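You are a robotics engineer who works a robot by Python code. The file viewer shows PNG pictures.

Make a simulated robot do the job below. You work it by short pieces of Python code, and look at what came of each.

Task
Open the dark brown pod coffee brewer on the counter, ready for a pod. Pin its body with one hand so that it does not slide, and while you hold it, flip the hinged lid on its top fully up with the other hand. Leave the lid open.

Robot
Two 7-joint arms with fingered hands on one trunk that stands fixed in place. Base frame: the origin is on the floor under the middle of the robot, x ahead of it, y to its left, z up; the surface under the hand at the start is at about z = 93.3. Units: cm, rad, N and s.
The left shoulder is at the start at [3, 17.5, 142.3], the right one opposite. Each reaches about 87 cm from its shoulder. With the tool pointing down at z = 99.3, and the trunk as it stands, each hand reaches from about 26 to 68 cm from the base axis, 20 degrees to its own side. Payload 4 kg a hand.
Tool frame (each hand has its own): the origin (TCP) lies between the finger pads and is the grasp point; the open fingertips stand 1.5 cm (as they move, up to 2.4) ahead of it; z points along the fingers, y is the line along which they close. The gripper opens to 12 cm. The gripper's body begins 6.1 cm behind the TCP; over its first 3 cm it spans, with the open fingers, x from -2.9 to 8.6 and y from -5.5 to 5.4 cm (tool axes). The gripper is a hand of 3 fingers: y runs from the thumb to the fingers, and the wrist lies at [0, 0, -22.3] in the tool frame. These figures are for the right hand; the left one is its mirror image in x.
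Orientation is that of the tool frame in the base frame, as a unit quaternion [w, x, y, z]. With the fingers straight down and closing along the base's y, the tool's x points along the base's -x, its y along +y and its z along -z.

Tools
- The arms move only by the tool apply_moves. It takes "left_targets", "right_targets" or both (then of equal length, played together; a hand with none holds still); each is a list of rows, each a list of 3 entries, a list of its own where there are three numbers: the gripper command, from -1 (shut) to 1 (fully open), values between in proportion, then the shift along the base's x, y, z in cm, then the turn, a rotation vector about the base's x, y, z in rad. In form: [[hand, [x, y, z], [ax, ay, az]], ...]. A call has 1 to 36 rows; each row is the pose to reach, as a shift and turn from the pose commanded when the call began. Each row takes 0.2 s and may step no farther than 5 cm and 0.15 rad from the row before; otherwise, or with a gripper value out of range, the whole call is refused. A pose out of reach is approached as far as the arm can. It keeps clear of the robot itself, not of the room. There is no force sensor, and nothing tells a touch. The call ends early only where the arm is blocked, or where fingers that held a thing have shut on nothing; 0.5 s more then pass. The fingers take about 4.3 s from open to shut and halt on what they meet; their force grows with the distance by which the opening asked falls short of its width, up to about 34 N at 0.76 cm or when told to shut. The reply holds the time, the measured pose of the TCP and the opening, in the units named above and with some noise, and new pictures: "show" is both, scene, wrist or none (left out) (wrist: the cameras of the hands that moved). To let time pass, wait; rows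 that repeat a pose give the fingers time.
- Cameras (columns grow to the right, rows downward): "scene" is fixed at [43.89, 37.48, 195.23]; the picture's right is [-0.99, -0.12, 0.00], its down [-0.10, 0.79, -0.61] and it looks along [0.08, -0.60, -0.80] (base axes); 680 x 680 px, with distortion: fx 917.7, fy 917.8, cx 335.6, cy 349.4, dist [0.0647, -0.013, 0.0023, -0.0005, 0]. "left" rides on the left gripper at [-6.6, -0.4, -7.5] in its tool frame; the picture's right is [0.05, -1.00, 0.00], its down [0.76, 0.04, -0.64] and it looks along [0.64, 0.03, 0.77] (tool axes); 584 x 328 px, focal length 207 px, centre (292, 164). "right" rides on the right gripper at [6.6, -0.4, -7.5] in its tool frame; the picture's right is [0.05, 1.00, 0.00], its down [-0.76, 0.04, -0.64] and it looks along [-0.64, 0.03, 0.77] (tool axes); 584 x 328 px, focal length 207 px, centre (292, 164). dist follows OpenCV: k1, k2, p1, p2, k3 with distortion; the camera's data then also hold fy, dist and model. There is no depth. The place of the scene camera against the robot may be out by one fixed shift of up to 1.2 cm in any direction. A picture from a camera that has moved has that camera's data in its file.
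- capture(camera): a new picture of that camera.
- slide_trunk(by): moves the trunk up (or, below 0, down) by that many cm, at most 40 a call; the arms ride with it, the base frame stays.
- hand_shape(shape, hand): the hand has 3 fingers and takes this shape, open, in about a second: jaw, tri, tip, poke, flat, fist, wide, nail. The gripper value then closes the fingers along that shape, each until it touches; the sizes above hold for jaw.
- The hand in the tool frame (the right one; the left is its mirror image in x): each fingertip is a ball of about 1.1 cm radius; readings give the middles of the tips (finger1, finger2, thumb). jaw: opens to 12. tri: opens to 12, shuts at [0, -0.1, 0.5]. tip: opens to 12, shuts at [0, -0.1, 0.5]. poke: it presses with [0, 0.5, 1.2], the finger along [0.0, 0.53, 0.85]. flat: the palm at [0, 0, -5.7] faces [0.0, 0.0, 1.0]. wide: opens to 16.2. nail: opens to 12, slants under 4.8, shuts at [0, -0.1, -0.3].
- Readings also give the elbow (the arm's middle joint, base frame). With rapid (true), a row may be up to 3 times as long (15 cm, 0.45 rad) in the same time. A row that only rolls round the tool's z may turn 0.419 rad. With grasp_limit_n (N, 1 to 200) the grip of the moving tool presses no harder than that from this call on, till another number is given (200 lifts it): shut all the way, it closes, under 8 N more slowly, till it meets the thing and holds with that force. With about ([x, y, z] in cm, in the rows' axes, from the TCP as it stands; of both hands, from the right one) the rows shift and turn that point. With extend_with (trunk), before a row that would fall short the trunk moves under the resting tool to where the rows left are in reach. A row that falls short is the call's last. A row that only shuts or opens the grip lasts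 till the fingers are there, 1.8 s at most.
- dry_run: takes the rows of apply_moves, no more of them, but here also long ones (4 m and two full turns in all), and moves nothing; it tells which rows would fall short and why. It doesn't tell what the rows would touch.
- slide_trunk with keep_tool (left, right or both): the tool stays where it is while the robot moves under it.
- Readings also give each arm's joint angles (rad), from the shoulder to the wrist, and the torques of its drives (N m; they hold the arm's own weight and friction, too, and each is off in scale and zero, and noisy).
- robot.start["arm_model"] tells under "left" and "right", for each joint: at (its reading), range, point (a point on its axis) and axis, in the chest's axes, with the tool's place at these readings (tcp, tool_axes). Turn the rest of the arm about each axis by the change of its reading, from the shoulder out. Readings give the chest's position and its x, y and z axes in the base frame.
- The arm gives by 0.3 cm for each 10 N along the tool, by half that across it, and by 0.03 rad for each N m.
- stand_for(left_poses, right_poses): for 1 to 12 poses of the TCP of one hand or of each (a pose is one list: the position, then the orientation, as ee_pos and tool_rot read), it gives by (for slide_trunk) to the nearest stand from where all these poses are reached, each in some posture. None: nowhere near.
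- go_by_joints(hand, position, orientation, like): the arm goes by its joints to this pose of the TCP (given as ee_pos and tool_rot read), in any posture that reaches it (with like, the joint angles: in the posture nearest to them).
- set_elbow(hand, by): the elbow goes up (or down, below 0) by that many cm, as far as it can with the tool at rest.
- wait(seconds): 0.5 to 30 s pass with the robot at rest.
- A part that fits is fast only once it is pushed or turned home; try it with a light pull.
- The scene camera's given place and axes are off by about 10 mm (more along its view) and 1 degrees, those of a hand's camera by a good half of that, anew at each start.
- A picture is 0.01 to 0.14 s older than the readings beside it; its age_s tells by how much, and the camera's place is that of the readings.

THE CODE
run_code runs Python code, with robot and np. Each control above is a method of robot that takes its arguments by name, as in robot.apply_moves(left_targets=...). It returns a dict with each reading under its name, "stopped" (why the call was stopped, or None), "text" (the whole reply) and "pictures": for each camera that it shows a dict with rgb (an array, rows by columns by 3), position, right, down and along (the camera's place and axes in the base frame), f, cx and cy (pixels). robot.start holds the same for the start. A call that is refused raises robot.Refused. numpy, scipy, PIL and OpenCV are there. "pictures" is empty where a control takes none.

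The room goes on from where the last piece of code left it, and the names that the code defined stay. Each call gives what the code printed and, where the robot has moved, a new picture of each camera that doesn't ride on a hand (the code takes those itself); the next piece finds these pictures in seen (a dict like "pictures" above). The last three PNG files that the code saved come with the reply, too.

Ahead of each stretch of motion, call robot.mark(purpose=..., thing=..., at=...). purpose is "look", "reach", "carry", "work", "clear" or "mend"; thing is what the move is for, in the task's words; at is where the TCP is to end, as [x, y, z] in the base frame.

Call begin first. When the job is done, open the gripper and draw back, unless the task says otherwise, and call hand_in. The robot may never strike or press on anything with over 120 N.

Request:
begin()

```text
The code runs in /workdir/runs/start0.
time: 0.0
left_ee_pos: [42.11, 15.16, 150.84]
left_tool_rot: [0.0, 0.0, 1.0, 0.0]
left_gripper_width: 12.02
left_shape: jaw
left_fingertips: [[-1.53, 7.17, 0.41], [1.54, 7.04, 0.53], [-0.02, -7.14, 0.29]]
left_joint angles: [-0.328, 0.208, -0.017, 1.604, -0.332, 1.449, 1.943]
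left_joint torques: [-3.72, -8.64, 2.21, -5.79, -0.05, -0.08, 0.03]
left_elbow: [12.84, 25.26, 173.38]
right_ee_pos: [40.82, -18.25, 153.51]
right_tool_rot: [0.0, 0.0, 1.0, 0.0]
right_gripper_width: 12.01
right_shape: jaw
right_fingertips: [[1.58, 6.98, 0.56], [-1.48, 7.0, 0.44], [0.03, -7.2, 0.28]]
right_joint angles: [-0.375, 0.145, -0.115, 1.569, -0.321, 1.525, -1.279]
right_joint torques: [-4.31, -6.1, 1.83, -6.71, 0.04, 0.05, -0.06]
right_elbow: [11.08, -26.29, 173.62]
trunk travel left (down, up): [-48.5, 5.5]
chest position: [0.03, 0.04, 142.28]
chest axes: [[1.0, 0.0, -0.0003], [0.0, 1.0, 0.0], [0.0003, 0.0, 1.0]]
at 0 s; pictures: scene
```

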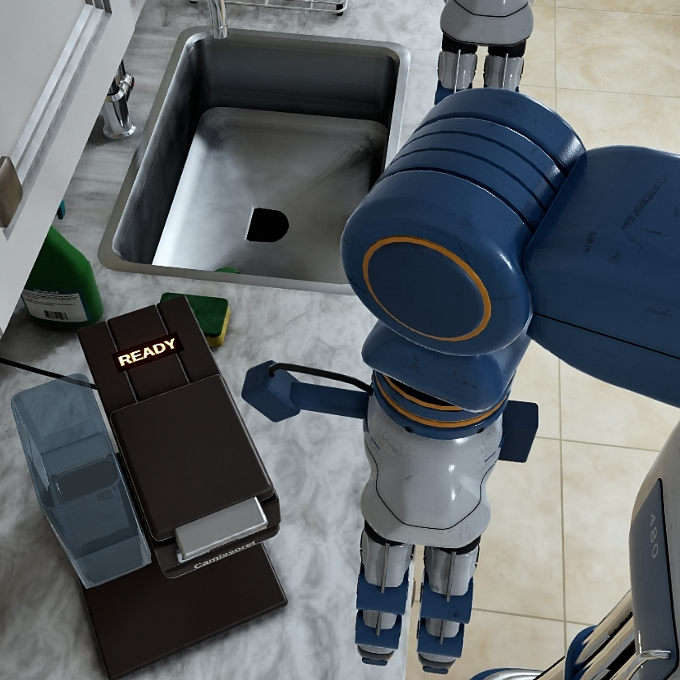

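```python
from PIL import Image
print(robot.start.keys())
print(robot.start['arm_model'])
P={}
for c in ['scene','left','right']:
    r=robot.capture(camera=c)
    p=r['pictures'][c]; P[c]=p
    print(c,{k:v for k,v in p.items() if k!='rgb'})
    im=Image.fromarray(p['rgb']); im.resize((im.width*2,im.height*2),Image.LANCZOS).save(c+'0.png')
```

```text
dict_keys(['stopped', 'text', 'time', 'left_ee_pos', 'left_tool_rot', 'left_gripper_width', 'left_shape', 'left_fingertips', 'left_joint angles', 'left_joint torques', 'left_elbow', 'right_ee_pos', 'right_tool_rot', 'right_gripper_width', 'right_shape', 'right_fingertips', 'right_joint angles', 'right_joint torques', 'right_elbow', 'trunk travel left (down, up)', 'chest position', 'chest axes', 'pictures', 'arm_model'])
{'left': {'at': [-0.32882, 0.207, -0.01815, 1.60431, -0.33144, 1.44827, 1.9422], 'range': [[-2.25147, 2.25147], [-1.46608, 2.05949], [-2.56563, 2.56563], [0.03491, 2.56563], [-2.86234, 2.86234], [-2.00713, 2.00713], [-3.00197, 3.00197]], 'point': [[2.96, 12.01, -15.01], [2.96, 17.5, 0.02], [4.9, 20.23, 9.43], [12.78, 25.33, 31.05], [22.68, 22.73, 33.23], [42.0, 15.2, 30.69], [42.0, 15.2, 23.69]], 'axis': [[-0.0003, 0.3429, 0.9394], [0.3231, 0.889, -0.3244], [-0.1943, -0.2732, -0.9422], [0.3062, 0.8955, -0.3228], [-0.9249, 0.3602, 0.1217], [0.3629, 0.9318, 0.0001], [-0.0005, 0.0001, 1.0]], 'slides': [False, False, False, False, False, False, False], 'tcp': [42.01, 15.2, 8.43], 'tool_axes': [[-1.0, 0.0, -0.0005], [0.0, 1.0, -0.0001], [0.0005, -0.0001, -1.0]]}, 'right': {'at': [-0.37559, 0.14521, -0.11449, 1.56853, -0.32132, 1.52507, -1.2788], 'range': [[-2.25147, 2.25147], [-1.46608, 2.05949], [-2.56563, 2.56563], [0.03491, 2.56563], [-2.86234, 2.86234], [-2.00713, 2.00713], [-3.00197, 3.00197]], 'point': [[2.96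, -12.02, -15.01], [2.96, -17.5, 0.02], [4.3, -20.39, 9.48], [10.87, -26.1, 31.39], [20.75, -24.31, 34.36], [40.74, -18.31, 33.41], [40.74, -18.31, 26.41]], 'axis': [[0.0003, 0.3429, -0.9394], [-0.367, 0.8739, 0.3189], [0.1344, -0.2894, 0.9477], [-0.2594, 0.9128, 0.3155], [0.9567, 0.2875, -0.0454], [-0.2878, 0.9577, 0.0], [0.0003, 0.0001, -1.0]], 'slides': [False, False, False, False, False, False, False], 'tcp': [40.74, -18.3, 11.15], 'tool_axes': [[-1.0, 0.0, -0.0003], [0.0, 1.0, 0.0001], [0.0003, 0.0001, -1.0]]}}
scene {'position': array([ 43.89,  37.48, 195.23]), 'right': array([-0.9922, -0.1247,  0.    ]), 'down': array([-0.0993,  0.7898, -0.6053]), 'along': array([ 0.0755, -0.6006, -0.796 ]), 'f': 917.7, 'cx': 335.6, 'cy': 349.4, 'fy': 917.8, 'dist': array([ 0.0647, -0.013 ,  0.0023, -0.0005,  0.    ]), 'model': 'radial', 'age_s': 0.075}
left {'position': array([ 48.85,  14.81, 158.31]), 'right': array([-5.380e-02, -9.985e-01, -6.000e-04]), 'down': array([-0.7651,  0.0409,  0.6427]), 'along': array([-0.6417,  0.035 , -0.7662]), 'f': 207.1, 'cx': 292.0, 'cy': 164.0, 'age_s': 0.041}
right {'position': array([ 34.32, -18.54, 160.83]), 'right': array([-5.460e-02,  9.985e-01,  6.000e-04]), 'down': array([0.7637, 0.0414, 0.6443]), 'along': array([ 0.6433,  0.0358, -0.7648]), 'f': 207.1, 'cx': 292.0, 'cy': 164.0, 'age_s': 0.044}
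at 0 s; pictures: scene0.png, left0.png, right0.png
```

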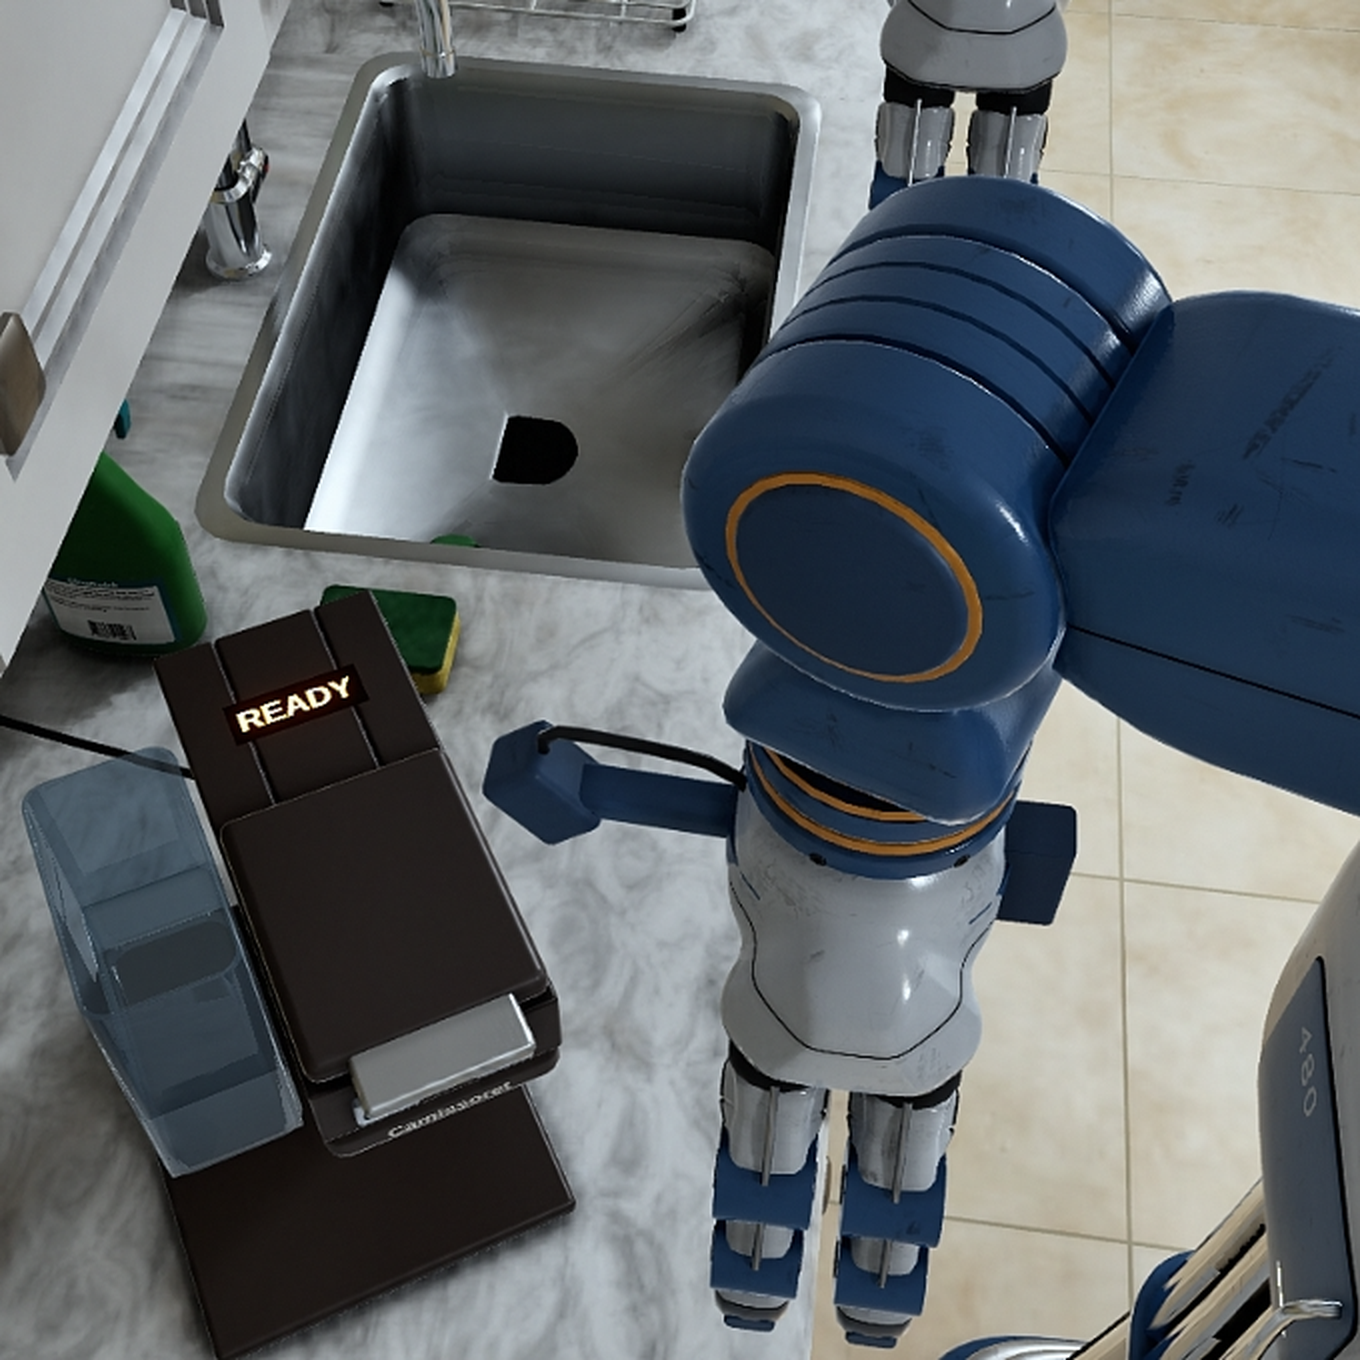

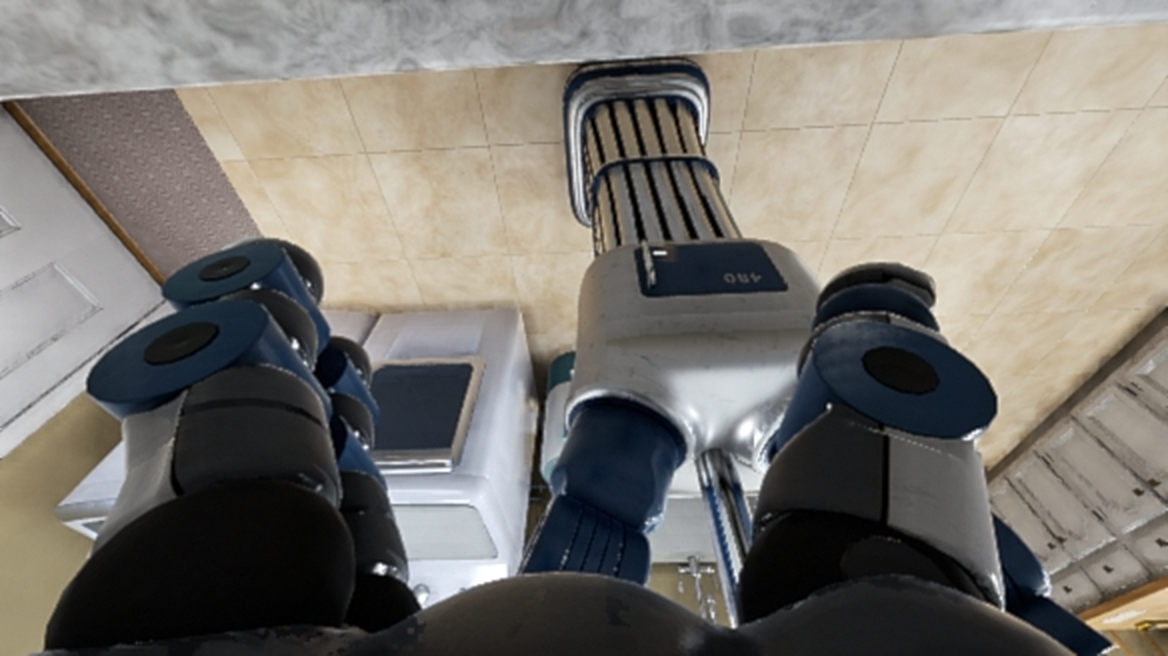

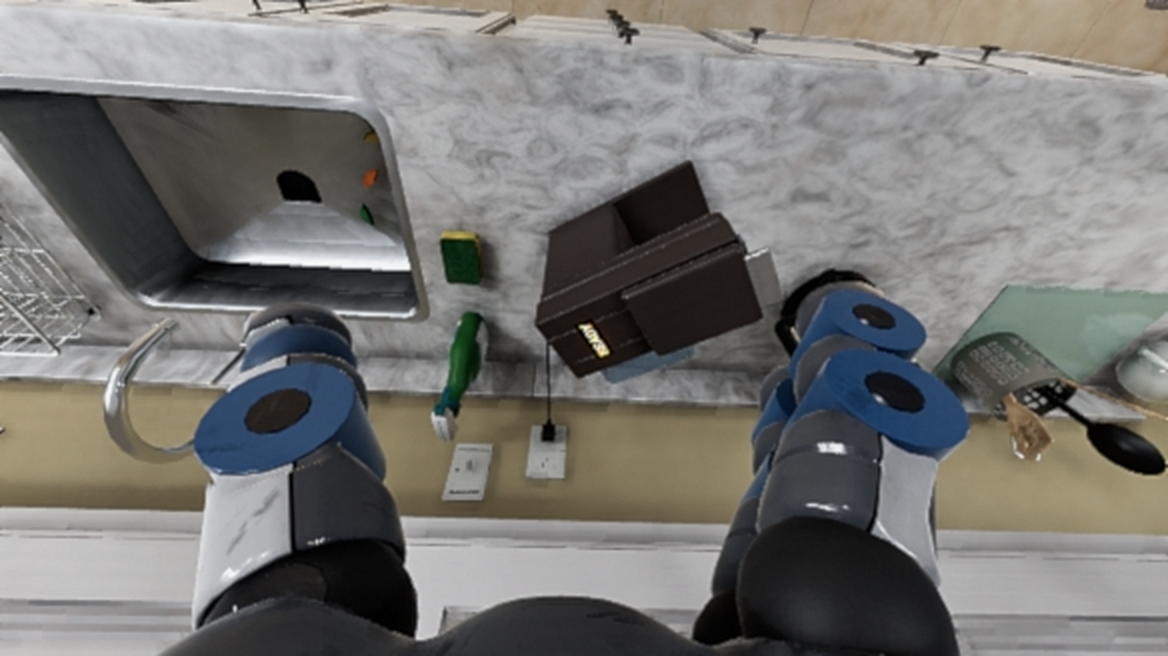

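```python
import cv2
def crop(p,box,s,name,gam=0.6,grid=True):
    im=p['rgb'] if isinstance(p,dict) else p
    x0,y0,x1,y1=box
    c=im[y0:y1,x0:x1].astype(float)/255
    c=(c**gam*255).astype(np.uint8)
    c=cv2.resize(c,None,fx=s,fy=s,interpolation=cv2.INTER_CUBIC)
    if grid:
        st=10 if s>=6 else 20
        for x in range((x0//st+1)*st,x1,st):
            X=int((x-x0+.5)*s); cv2.line(c,(X,0),(X,8),(255,255,0),1); cv2.putText(c,str(x),(X-12,20),0,0.35,(255,0,0),1)
        for y in range((y0//st+1)*st,y1,st):
            Y=int((y-y0+.5)*s); cv2.line(c,(0,Y),(8,Y),(255,255,0),1); cv2.putText(c,str(y),(10,Y+4),0,0.35,(255,0,0),1)
    Image.fromarray(c).save(name)
crop(P['scene'],(0,280,320,680),3,'a.png')
crop(P['right'],(255,70,405,200),8,'b.png')
```

```text
at 0 s; pictures: a.png, b.png
```

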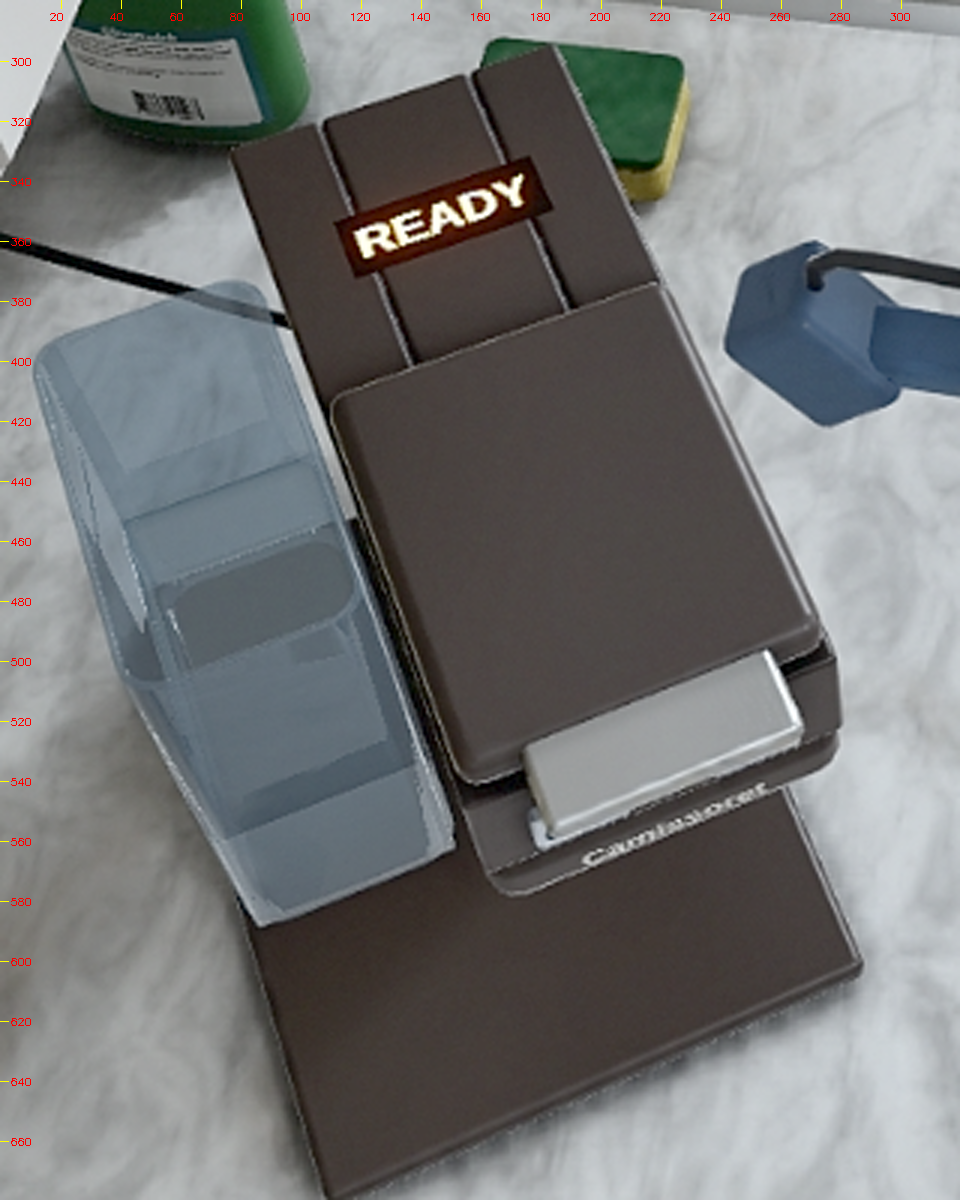

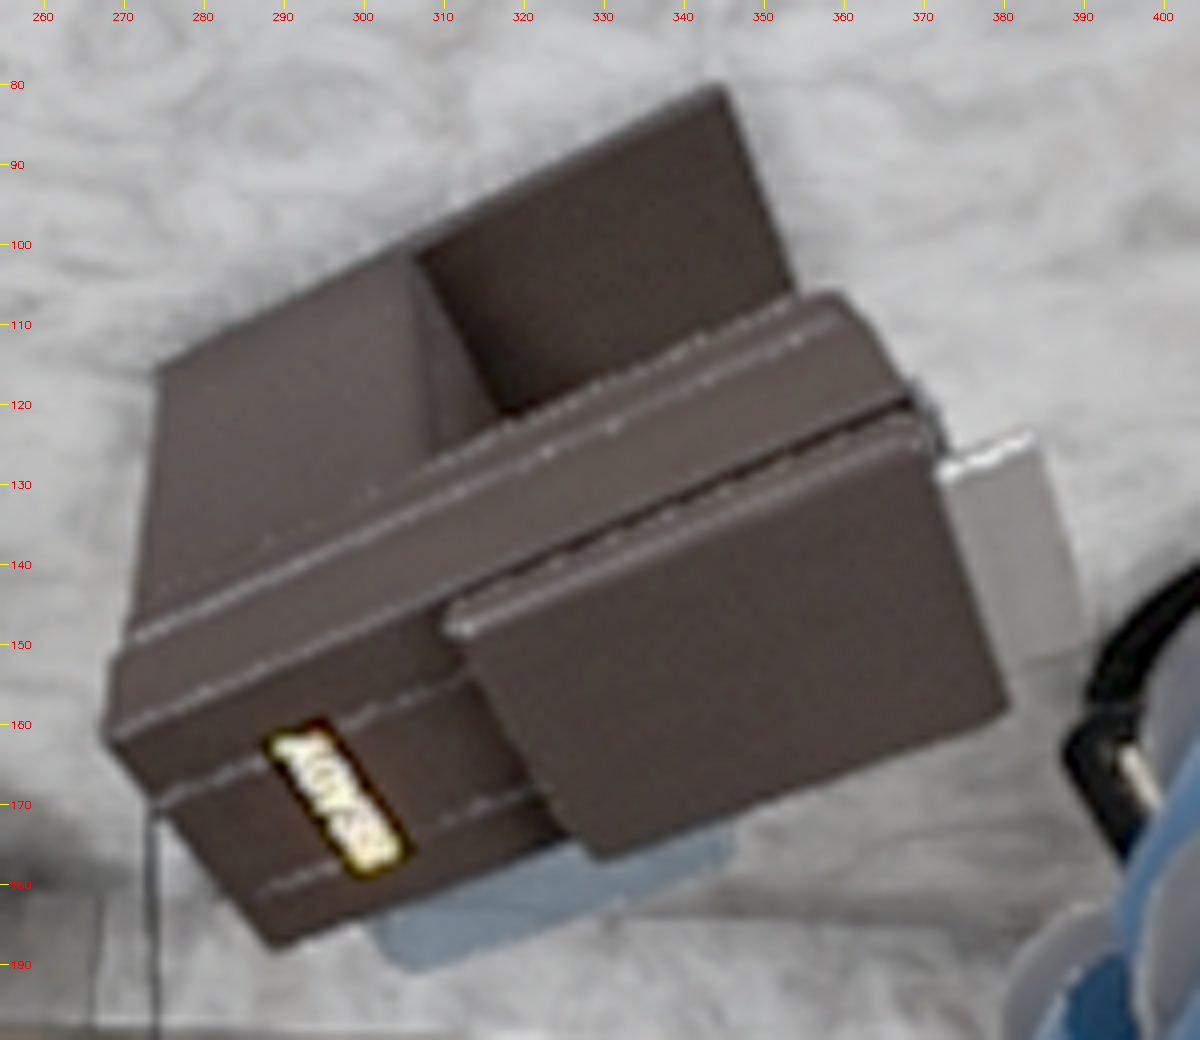

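```python
def ray(p,u,v):
    if 'dist' in p:
        K=np.array([[p['f'],0,p['cx']],[0,p['fy'],p['cy']],[0,0,1]])
        x,y=cv2.undistortPoints(np.array([[[u,v]]],float),K,np.array(p['dist'],float))[0,0]
    else: x,y=(u-p['cx'])/p['f'],(v-p['cy'])/p['f']
    d=x*np.array(p['right'])+y*np.array(p['down'])+np.array(p['along'])
    return np.array(p['position'],float),d/np.linalg.norm(d)
def proj(p,X):
    X=np.atleast_2d(np.array(X,float))-p['position']
    c=np.stack([X@p['right'],X@p['down'],X@p['along']],1)
    K=np.array([[p['f'],0,p['cx']],[0,p.get('fy',p['f']),p['cy']],[0,0,1]])
    return cv2.projectPoints(c,np.zeros(3),np.zeros(3),K,np.array(p.get('dist',np.zeros(5)),float))[0][:,0]
def tri(*rs):
    A=np.zeros((3,3));b=np.zeros(3)
    for o,d in rs:
        M=np.eye(3)-np.outer(d,d);A+=M;b+=M@o
    X=np.linalg.solve(A,b)
    return X,[float(np.linalg.norm(np.cross(X-o,d))) for o,d in rs]
def onz(p,u,v,z):
    o,d=ray(p,u,v);return o+d*(z-o[2])/d[2]
np.set_printoptions(precision=2,suppress=True)
S=lambda x,y:(x/3-.5,y/3+280-.5)
Rr=lambda x,y:(x/8+255-.5,y/8+70-.5)
pairs={'top rear near':((553,45),(108,738)),'top rear far':((230,151),(275,952)),
'lid rear near':((659,284),(462,628)),'lid rear far':((333,398),(600,863)),
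'lid front near':((817,622),(922,442)),'lid front far':((458,765),(1011,712)),
'tab root near':((768,651),(942,473)),'tab tip near':((801,725),(1032,438)),'tab tip far':((553,822),(1093,645)),
'base front near':((860,962),(722,88)),
'ready nr':((530,157),(266,735)),'ready nf':((552,209),(322,717)),'ready ff':((356,277),(416,860)),'ready fr':((334,222),(362,882))}
PT={}
for k,(a,b) in pairs.items():
    X,e=tri(ray(P['scene'],*S(*a)),ray(P['right'],*Rr(*b)));PT[k]=X
    print(k,X,np.round(e,2))
print(onz(P['scene'],*S(860,972),93.3),onz(P['right'],*Rr(718,82),93.3))
```

```text
top rear near [ 67.27 -22.82 121.72] [0.4 0.4]
top rear far [ 77.27 -17.26 121.09] [0.43 0.43]
lid rear near [ 61.41 -12.54 122.96] [0.16 0.16]
lid rear far [ 70.59  -7.06 122.74] [0.25 0.25]
lid front near [ 54.6   -1.28 122.91] [0.16 0.16]
lid front far [ 63.94   4.29 122.29] [0.05 0.05]
tab root near [ 55.82  -0.31 122.5 ] [0.04 0.04]
tab tip near [ 54.59   1.8  122.38] [0.18 0.18]
tab tip far [ 60.97   5.69 122.56] [0.15 0.15]
base front near [54.36 -1.44 96.82] [0.05 0.05]
ready nr [ 66.97 -17.96 121.6 ] [0.38 0.38]
ready nf [ 65.98 -16.17 121.49] [0.13 0.13]
ready ff [ 71.77 -12.68 121.47] [0.08 0.08]
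ready fr [ 72.85 -14.47 121.71] [0.25 0.25]
[54.62 -2.42 93.3 ] [55.29 -0.72 93.3 ]
at 0 s; pictures: none, as the robot has not moved
```

```python
def plane(p,a,b):
    o,d1=ray(p,*a);_,d2=ray(p,*b);n=np.cross(d1,d2);n/=np.linalg.norm(n);return n,n@o
n1,c1=plane(P['scene'],(134,12),(2,335))
n2,c2=plane(P['right'],(5,253),(580,266.5))
for y in [-40,-20,0,20]:
    print(np.linalg.solve(np.array([n1,n2,[0,1,0]]),[c1,c2,y]))
crop(P['scene'],(140,470,300,600),7,'a.png',gam=0.7)
crop(P['scene'],(0,0,200,360),3,'b.png',gam=1.2)
crop(P['right'],(0,164,584,328),2,'c.png',gam=1.3)
```

```text
[ 73.99 -40.   142.27]
[ 73.45 -20.   142.5 ]
[ 72.9    0.   142.72]
[ 72.36  20.   142.95]
at 0 s; pictures: a.png, b.png, c.png
```

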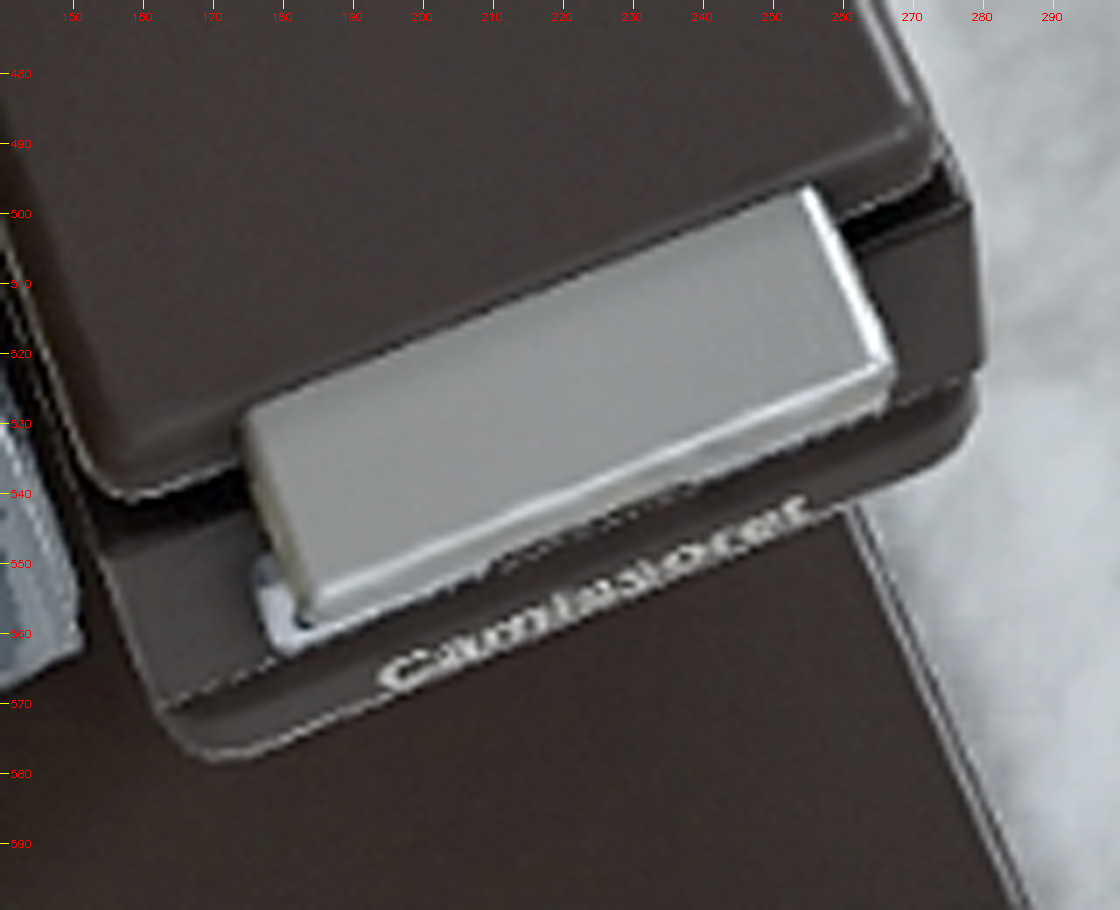

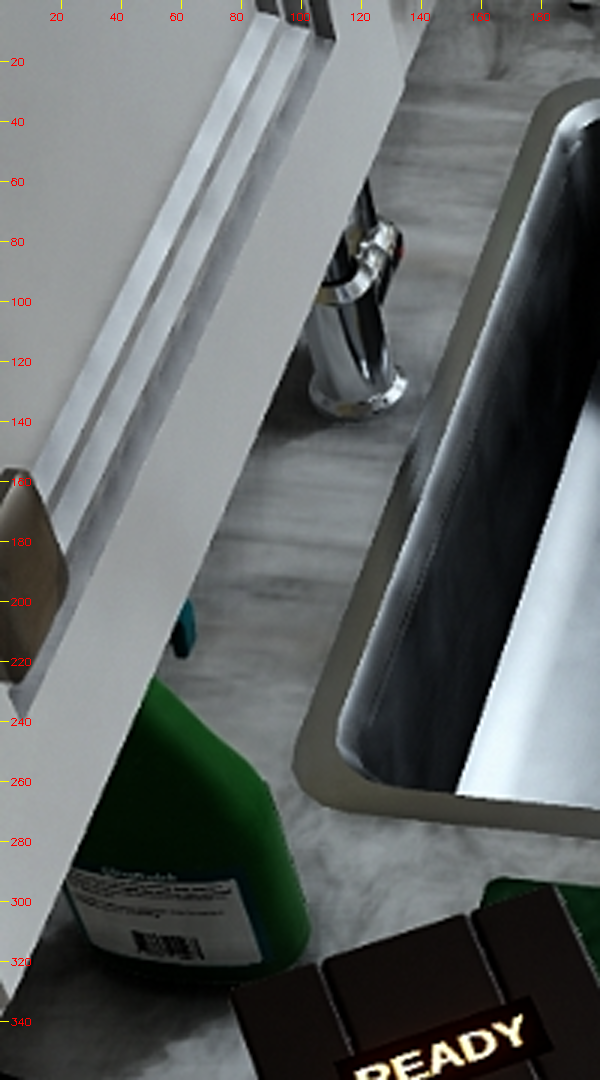

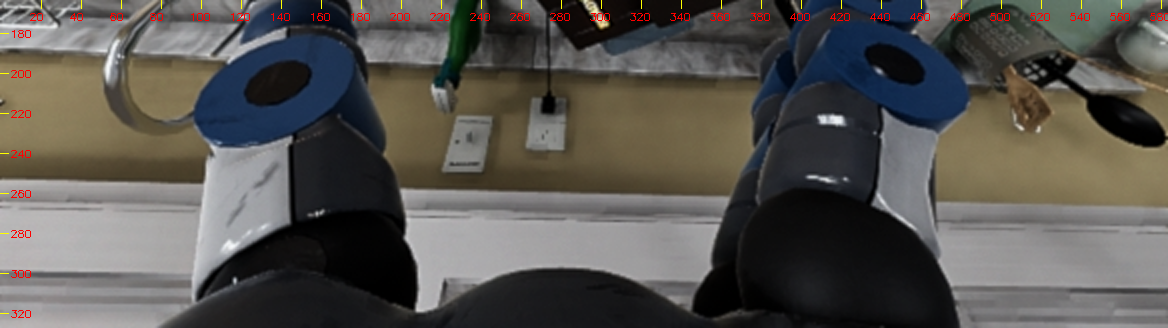

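```python
from scipy.spatial.transform import Rotation as Ro, Slerp
from scipy.optimize import least_squares
yaw=np.radians(31.0)
B=np.array([np.cos(yaw),np.sin(yaw),0]);A=np.array([-np.sin(yaw),np.cos(yaw),0]);Z=np.array([0,0,1.])
O=(PT['lid rear near']+PT['lid rear far'])/2;O[2]=0
loc=lambda X:np.array([(X-O)@A,(X-O)@B,X[2]])
W=lambda a,b,z:O+a*A+b*B+z*Z
for k in PT: print(k,loc(PT[k]))
def onpl(p,u,v,n,X0):
    o,d=ray(p,u,v);return o+d*((X0-o)@n)/(d@n)
S7=lambda x,y:(x/7+140-.5,y/7+470-.5)
for nm,q in dict(silvertop=(255,560),silverbot=(285,655),headtopfar=(105,555),headtopnear=(970,205),seamfar=(160,710),seamnear=(985,370),lidbot=(130,500),botfar=(215,757)).items():
    print(nm,loc(onpl(P['scene'],*S7(*q),A,W(13.3,0,0))),loc(onpl(P['scene'],*S7(*q),A,W(13.8,0,0))))
for q in [(910,383),(925,395),(943,440)]:
    print([loc(onpl(P['right'],*Rr(*q),A,W(a,0,0))) for a in (13.3,13.8)])
print('knob',onpl(P['scene'],8,190,np.array([1.,0,0]),np.array([70,0,0])))
AM=robot.start['arm_model']
def fk(h,q,chest=np.array([0.03,0.04,142.28])):
    m=AM[h];R=np.eye(3);t=np.zeros(3);pts=[]
    for i in range(7):
        p=np.array(m['point'][i]);ax=np.array(m['axis'][i]);ax=ax/np.linalg.norm(ax)
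        pts.append(R@p+t+chest)
        Ri=Ro.from_rotvec(ax*(q[i]-m['at'][i])).as_matrix()
        t=t+R@(p-Ri@p);R=R@Ri
    return R@np.array(m['tcp'])+t+chest,R@np.array(m['tool_axes']).T,pts
def ik(h,p,R,q0):
    m=AM[h];lo,hi=np.array(m['range']).T
    def f(q):
        pp,RR,_=fk(h,q);return np.r_[pp-p,30*Ro.from_matrix(RR@R.T).as_rotvec(),0.3*(q-q0)]
    s=least_squares(f,np.clip(q0,lo+1e-3,hi-1e-3),bounds=(lo,hi));return s.x,np.linalg.norm(s.fun[:6])
def frame(az,pitch,roll):
    # tool z at azimuth az, pitch below the horizon; roll 0: tool y horizontal to the left, +90: tool y up
    az,pitch,roll=np.radians([az,pitch,roll])
    z=np.array([np.cos(az)*np.cos(pitch),np.sin(az)*np.cos(pitch),-np.sin(pitch)])
    l=np.array([-np.sin(az),np.cos(az),0]);u=np.cross(z,l)
    y=l*np.cos(roll)+u*np.sin(roll)
    return np.stack([np.cross(y,z),y,z],1)
R0=np.diag([-1.,1,-1])
def simpath(h,poses,q=None):
    q=np.array(AM[h]['at']) if q is None else q;p0,Ra,_=fk(h,q)
    for p1,Rb in poses:
        sl=Slerp([0,1],Ro.from_matrix([Ra,Rb]))
        for s in np.linspace(0,1,12)[1:]:
            q,e=ik(h,p0+(p1-p0)*s,sl(s).as_matrix(),q)
        print('  ',q,round(e,2),'elbow',fk(h,q)[2][3],'wrist',fk(h,q)[2][5],'turn',round(np.degrees(Ro.from_matrix(Rb@Ra.T).magnitude())))
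        p0,Ra=p1,Rb
for az,pi,ro in [(-45,15,90),(-35,20,90),(-55,5,-90)]:
    print(az,pi,ro);R=frame(az,pi,ro)
    simpath('left',[(W(22,0,120),R),(W(15,0,120),R),(W(11,0,132),R),(W(-3,0,137),R)])
for az,pi,ro in [(35,52,50),(35,50,0)]:
    print(az,pi,ro);R=frame(az,pi,ro)
    simpath('right',[(W(-9.5,-3,128),R),(W(-9.5,-3,123),R)])
```

```text
top rear near [-11.82  -5.62 121.72]
top rear far [-12.19   5.81 121.09]
lid rear near [  0.01  -5.35 122.96]
lid rear far [ -0.01   5.35 122.74]
lid front near [ 13.18  -5.39 122.91]
lid front far [ 13.14   5.49 122.29]
tab root near [ 13.37  -3.84 122.5 ]
tab tip near [ 15.82  -3.81 122.38]
tab tip far [ 15.87   3.66 122.56]
base front near [13.16 -5.68 96.82]
ready nr [ -7.49  -3.37 121.6 ]
ready nf [ -5.45  -3.3  121.49]
ready ff [ -5.45   3.46 121.47]
ready fr [ -7.53   3.46 121.71]
silvertop [ 13.3    4.   118.39] [ 13.8    4.02 119.39]
silverbot [ 13.3    4.   115.52] [ 13.8    4.02 116.55]
headtopfar [ 13.3    5.72 120.05] [ 13.8    5.72 121.03]
headtopnear [ 13.3   -5.94 120.3 ] [ 13.8   -5.79 121.27]
seamfar [ 13.3    5.72 115.39] [ 13.8    5.71 116.42]
seamnear [ 13.3   -5.91 115.64] [ 13.8   -5.77 116.67]
lidbot [ 13.3    5.22 121.18] [ 13.8    5.23 122.14]
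botfar [ 13.3    5.25 113.45] [ 13.8    5.26 114.51]
[array([ 13.3 ,  -6.62, 122.21]), array([ 13.8 ,  -3.82, 117.89])]
[array([ 13.3 ,  -7.47, 124.28]), array([ 13.8 ,  -4.77, 120.2 ])]
[array([ 13.3 ,  -6.5 , 124.95]), array([ 13.8 ,  -3.69, 120.95])]
knob [ 70.    -3.3  154.51]
-45 15 90
   [ 1.2   1.51  1.11  2.   -2.86  0.14  0.93] 0.0 elbow [ 18.21  45.69 132.49] wrist [ 39.47  24.26 125.76] turn 145
   [ 1.01  1.6   1.13  1.89 -2.86  0.23  0.94] 0.0 elbow [ 23.31  41.51 130.77] wrist [ 43.07  18.26 125.76] turn 0
   [ 0.83  1.35  1.23  1.93 -2.64  0.34  1.05] 0.0 elbow [ 27.6   40.16 140.53] wrist [ 45.13  14.83 137.76] turn 0
   [ 0.38  1.34  1.16  1.51 -2.47  0.34  1.04] 0.0 elbow [ 34.64  28.1  144.99] wrist [ 52.34   2.83 142.76] turn 0
-35 20 90
   [ 1.2   1.58  1.17  2.12 -2.86  0.48  0.95] 0.0 elbow [ 18.17  44.98 130.61] wrist [ 37.54  21.06 127.62] turn 136
   [ 1.01  1.68  1.2   1.99 -2.86  0.57  0.93] 0.0 elbow [ 23.32  40.31 128.58] wrist [ 41.14  15.06 127.61] turn 0
   [ 0.81  1.47  1.36  2.   -2.59  0.71  0.98] 0.0 elbow [ 28.45  38.72 137.41] wrist [ 43.2   11.63 139.61] turn 0
   [ 0.37  1.48  1.36  1.55 -2.48  0.72  0.93] 0.0 elbow [ 35.26  26.39 141.33] wrist [ 50.41  -0.37 144.61] turn 0
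-55 5 -90
   [0.78 1.15 0.49 1.82 1.46 0.76 0.05] 0.0 elbow [ 26.68  41.03 145.03] wrist [ 41.95  27.22 121.94] turn 91
   [ 0.66  1.25  0.54  1.72  1.57  0.67 -0.  ] 0.0 elbow [ 29.87  37.47 143.07] wrist [ 45.56  21.22 121.94] turn 0
   [0.57 1.04 0.68 1.8  1.74 0.53 0.06] 0.0 elbow [ 29.46  36.07 151.05] wrist [ 47.62  17.79 133.94] turn 0
   [0.25 1.18 0.73 1.42 1.77 0.33 0.17] 0.0 elbow [ 34.39  26.16 150.08] wrist [ 54.83   5.79 138.94] turn 0
35 52 50
   [ 0.2   0.83  0.08  1.31  0.17  0.49 -1.69] 0.0 elbow [ 29.43 -29.02 159.27] wrist [ 57.1  -27.36 145.54] turn 41
   [ 0.25  0.91  0.12  1.32  0.18  0.41 -1.75] 0.0 elbow [ 30.71 -29.72 156.51] wrist [ 57.1  -27.36 140.54] turn 0
35 50 0
   [ 0.33  0.84  0.29  1.34 -0.06  0.45 -2.43] 0.0 elbow [ 28.86 -31.59 158.16] wrist [ 56.61 -27.7  145.06] turn 53
   [ 0.37  0.93  0.3   1.34 -0.07  0.37 -2.47] 0.0 elbow [ 30.09 -32.17 155.34] wrist [ 56.61 -27.7  140.06] turn 0
at 0 s; pictures: none, as the robot has not moved
```

```python
def Rq(q): return Ro.from_quat([q[1],q[2],q[3],q[0]]).as_matrix()
cmd={h:(np.array(robot.start[h+'_ee_pos']),Rq(robot.start[h+'_tool_rot'])) for h in ('left','right')}
def rows(h,poses,g):
    p0,R0_=cmd[h]
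    gs=g if hasattr(g,'__len__') else [g]*len(poses)
    return [[float(gg),(p-p0).tolist(),Ro.from_matrix(R@R0_.T).as_rotvec().tolist()] for (p,R),gg in zip(poses,gs)]
def ease(n):
    s=np.linspace(0,1,n+1)[1:];return s*s*(3-2*s)
def bez(h,pc,p1,R1,n):
    p0,Ra=cmd[h];sl=Slerp([0,1],Ro.from_matrix([Ra,R1]))
    if pc is None: pc=(p0+p1)/2
    return [((1-s)**2*p0+2*s*(1-s)*pc+s*s*p1,sl(s).as_matrix()) for s in ease(n)]
RR=frame(35,52,50);RL=frame(-59,0,-90)
tips=np.array([[1.5,.9,.8],[-1.5,.9,.8],[0,-1.2,.3]])
for t in tips: print(loc(W(0,0,0)+RR@t))
print('cam',loc(W(0,0,0)+RR@np.array([6.6,-.4,-7.5])))
pR=W(-9.3,-2.8,127.5);pL=W(22,-0.3,121.3)
n=20
posR=bez('right',pR+np.array([-7,0,14]),pR,RR,n)
posL=bez('left',W(31,-2,127),pL,RL,n)
gL=-1+2*2.8/12
r=robot.dry_run(left_targets=rows('left',posL,gL),right_targets=rows('right',posR,-1));print(r['text'])
ext=[(W(16,0,121.5),RL)]+[(W(15*np.cos(t)+1.1*np.sin(t)+.8,0,121.8+15*np.sin(t)-1.1*np.cos(t)+2.4),RL) for t in np.radians(np.arange(0,111,10))]
r=robot.dry_run(left_targets=rows('left',posL+ext,gL),right_targets=rows('right',posR+[(pR-4.5*Z,RR)]*len(ext),-1));print(r['text'])
```

```text
[ 1.74  0.15 -0.8 ]
[-0.44  1.83  0.39]
[-0.81 -0.48 -0.8 ]
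cam [ 4.21 -8.52  3.11]
every row is in reach
left fingertips at the last pose, as now bent (base frame): [[55.9, 9.3, 114.1], [53.3, 7.7, 114.1], [54.5, 8.7, 128.4]]
right fingertips at the last pose, as now bent (base frame): [[68.2, -12.5, 129.8], [70.8, -13.5, 131.0], [67.6, -25.4, 123.8]]
every row is in reach
left fingertips at the last pose, as now bent (base frame): [[69.2, -12.2, 131.5], [66.6, -13.8, 131.5], [67.8, -12.8, 145.8]]
right fingertips at the last pose, as now bent (base frame): [[68.2, -12.5, 125.3], [70.8, -13.5, 126.5], [67.6, -25.4, 119.3]]
at 0 s; pictures: scene
```

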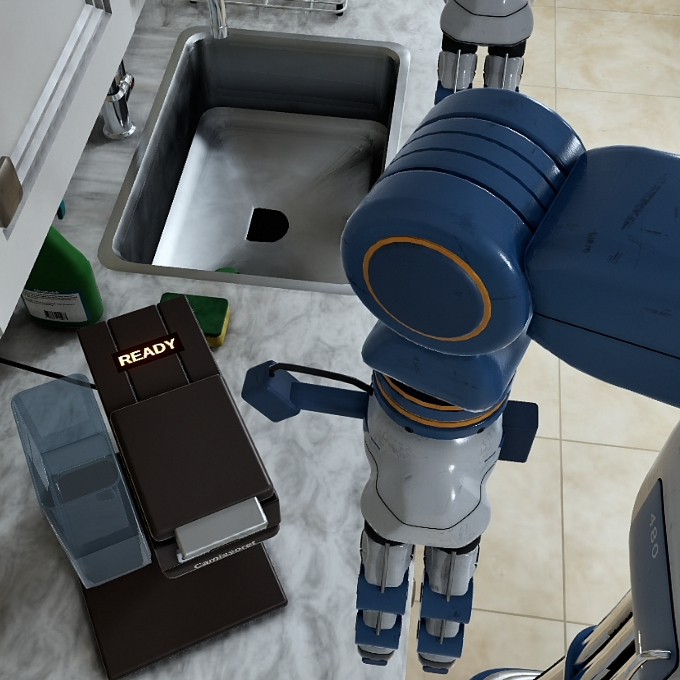

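```python
LOG=[]
def go(L=None,gl=None,R=None,gr=None,show='both',**kw):
    a={}
    if L is not None:a['left_targets']=rows('left',L,gl)
    if R is not None:a['right_targets']=rows('right',R,gr)
    r=robot.apply_moves(show=show,**a,**kw)
    if L is not None:cmd['left']=L[-1]
    if R is not None:cmd['right']=R[-1]
    LOG.append(r);print(r['text'])
    for h in ('left','right'):
        print(h,'loc',loc(np.array(r[h+'_ee_pos'])),'cmd',loc(cmd[h][0]),'rot err',np.round(Ro.from_matrix(Rq(r[h+'_tool_rot'])@cmd[h][1].T).as_rotvec()*1000))
    return r
robot.mark(purpose='reach',thing='body of the coffee brewer',at=pR.tolist())
r=go(posL,gL,posR,-1)
P1=r['pictures']
for c in ('left','right'): crop(P1[c],(0,0,584,328),2,c+'1.png',gam=0.75,grid=False)
```

```text
time: 4.6
left_ee_pos: [54.26, 9.09, 121.15]
left_tool_rot: [-0.188, 0.19, -0.681, 0.682]
left_gripper_width: 2.82
left_shape: jaw
left_fingertips: [[-1.47, 2.37, 0.52], [1.55, 2.42, 0.44], [0.01, -2.62, 0.26]]
left_joint angles: [0.785, 1.175, 0.482, 1.763, 1.33, 0.864, 0.155]
left_joint torques: [-5.3, -15.42, 5.9, -0.41, 0.11, 1.05, 0.01]
left_elbow: [26.7, 41.07, 144.18]
right_ee_pos: [68.32, -19.24, 127.35]
right_tool_rot: [0.239, 0.124, 0.938, 0.22]
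right_gripper_width: 0.03
right_shape: jaw
right_fingertips: [[1.51, 1.42, 0.74], [-1.47, 1.43, 0.84], [-0.12, -1.09, 0.28]]
right_joint angles: [0.206, 0.838, 0.098, 1.316, 0.143, 0.482, -1.672]
right_joint torques: [-7.56, -13.5, 2.59, -6.11, 0.41, -0.59, -0.06]
right_elbow: [29.42, -29.16, 158.95]
left joints allow a turn about the tool's z of: [4.887, -2.793]
right joints allow a turn about the tool's z of: [5.236, -2.094]
trunk travel left (down, up): [-48.5, 5.5]
chest position: [0.05, 0.04, 142.28]
chest axes: [[1.0, -0.0001, -0.0005], [0.0001, 1.0, 0.0], [0.0005, 0.0, 1.0]]
left loc [ 22.24  -0.34 121.15] cmd [ 22.   -0.3 121.3] rot err [-2.  2.  0.]
right loc [ -9.29  -2.88 127.35] cmd [ -9.3  -2.8 127.5] rot err [ 0.  2. -0.]
at 5 s; pictures: scene, left1.png, right1.png
```

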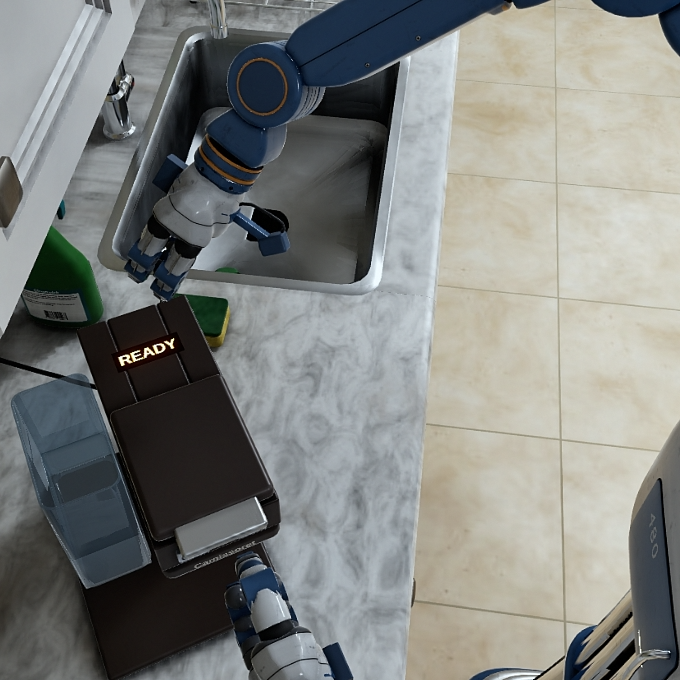

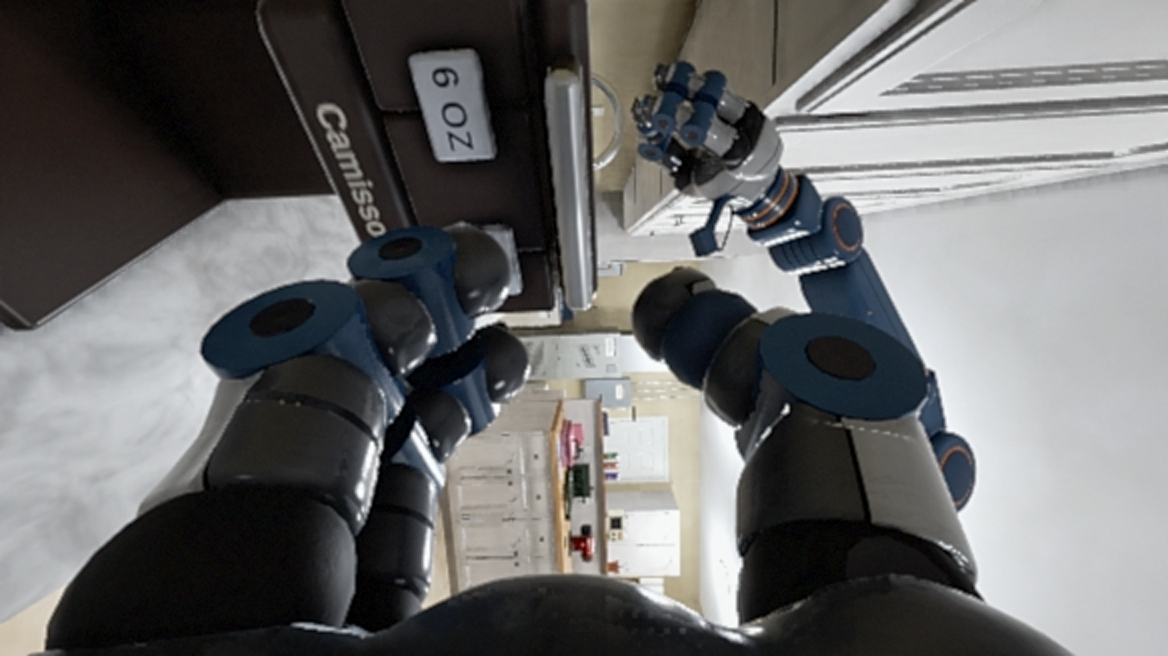

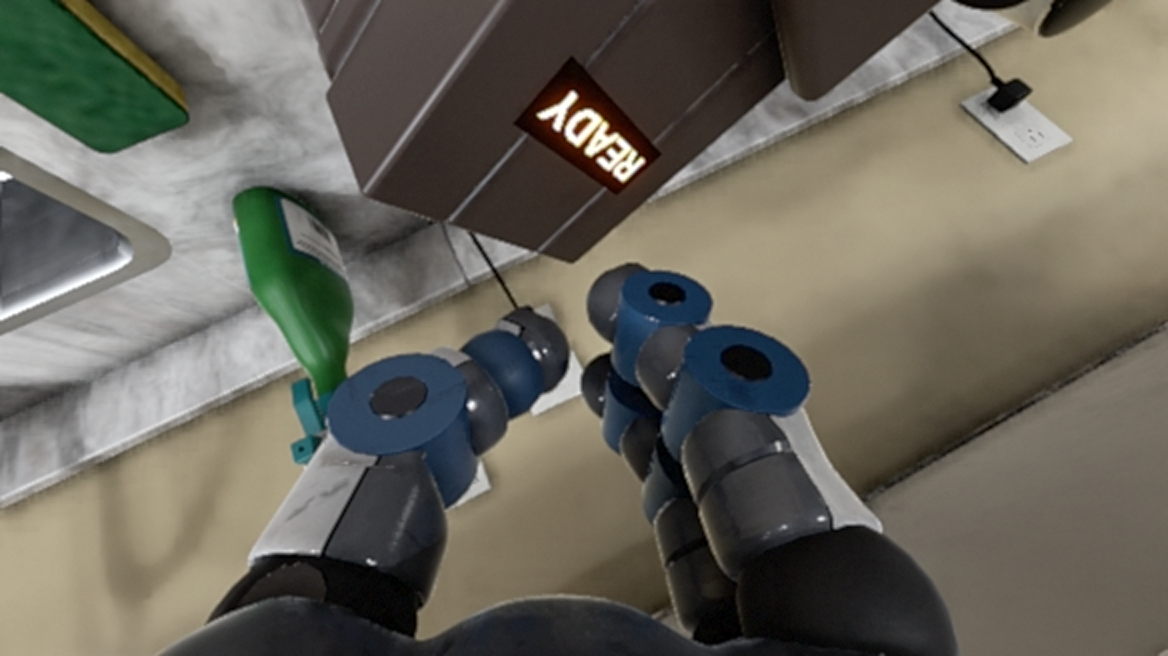

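```python
def avg(c,n=4):
    ps=[robot.capture(camera=c) for _ in range(n)]
    p=dict(ps[-1]['pictures'][c]);p['rgb']=np.mean([q['pictures'][c]['rgb'] for q in ps],0).astype(np.uint8)
    for k in ('position','right','down','along'):p[k]=np.mean([q['pictures'][c][k] for q in ps],0)
    return p,ps
P1={};RD={}
for c in ('scene','left','right'):P1[c],RD[c]=avg(c)
print(RD['right'][-1]['text'])
for c in ('left','right'):print([loc(q['pictures'][c]['position']) for q in RD[c]])
crop(P1['left'],(150,0,390,220),5,'a.png',gam=0.6)
crop(P1['right'],(150,0,430,220),4,'b.png',gam=0.7)
crop(P1['scene'],(140,470,320,680),6,'c.png',gam=0.6)
```

```text
taken
[array([ 29.58,   6.3 , 121.45]), array([ 29.58,   6.3 , 121.45]), array([ 29.58,   6.3 , 121.45]), array([ 29.58,   6.3 , 121.45])]
[array([ -5.02, -11.16, 130.41]), array([ -5.02, -11.16, 130.41]), array([ -5.02, -11.16, 130.41]), array([ -5.02, -11.16, 130.41])]
at 5 s; pictures: a.png, b.png, c.png
```

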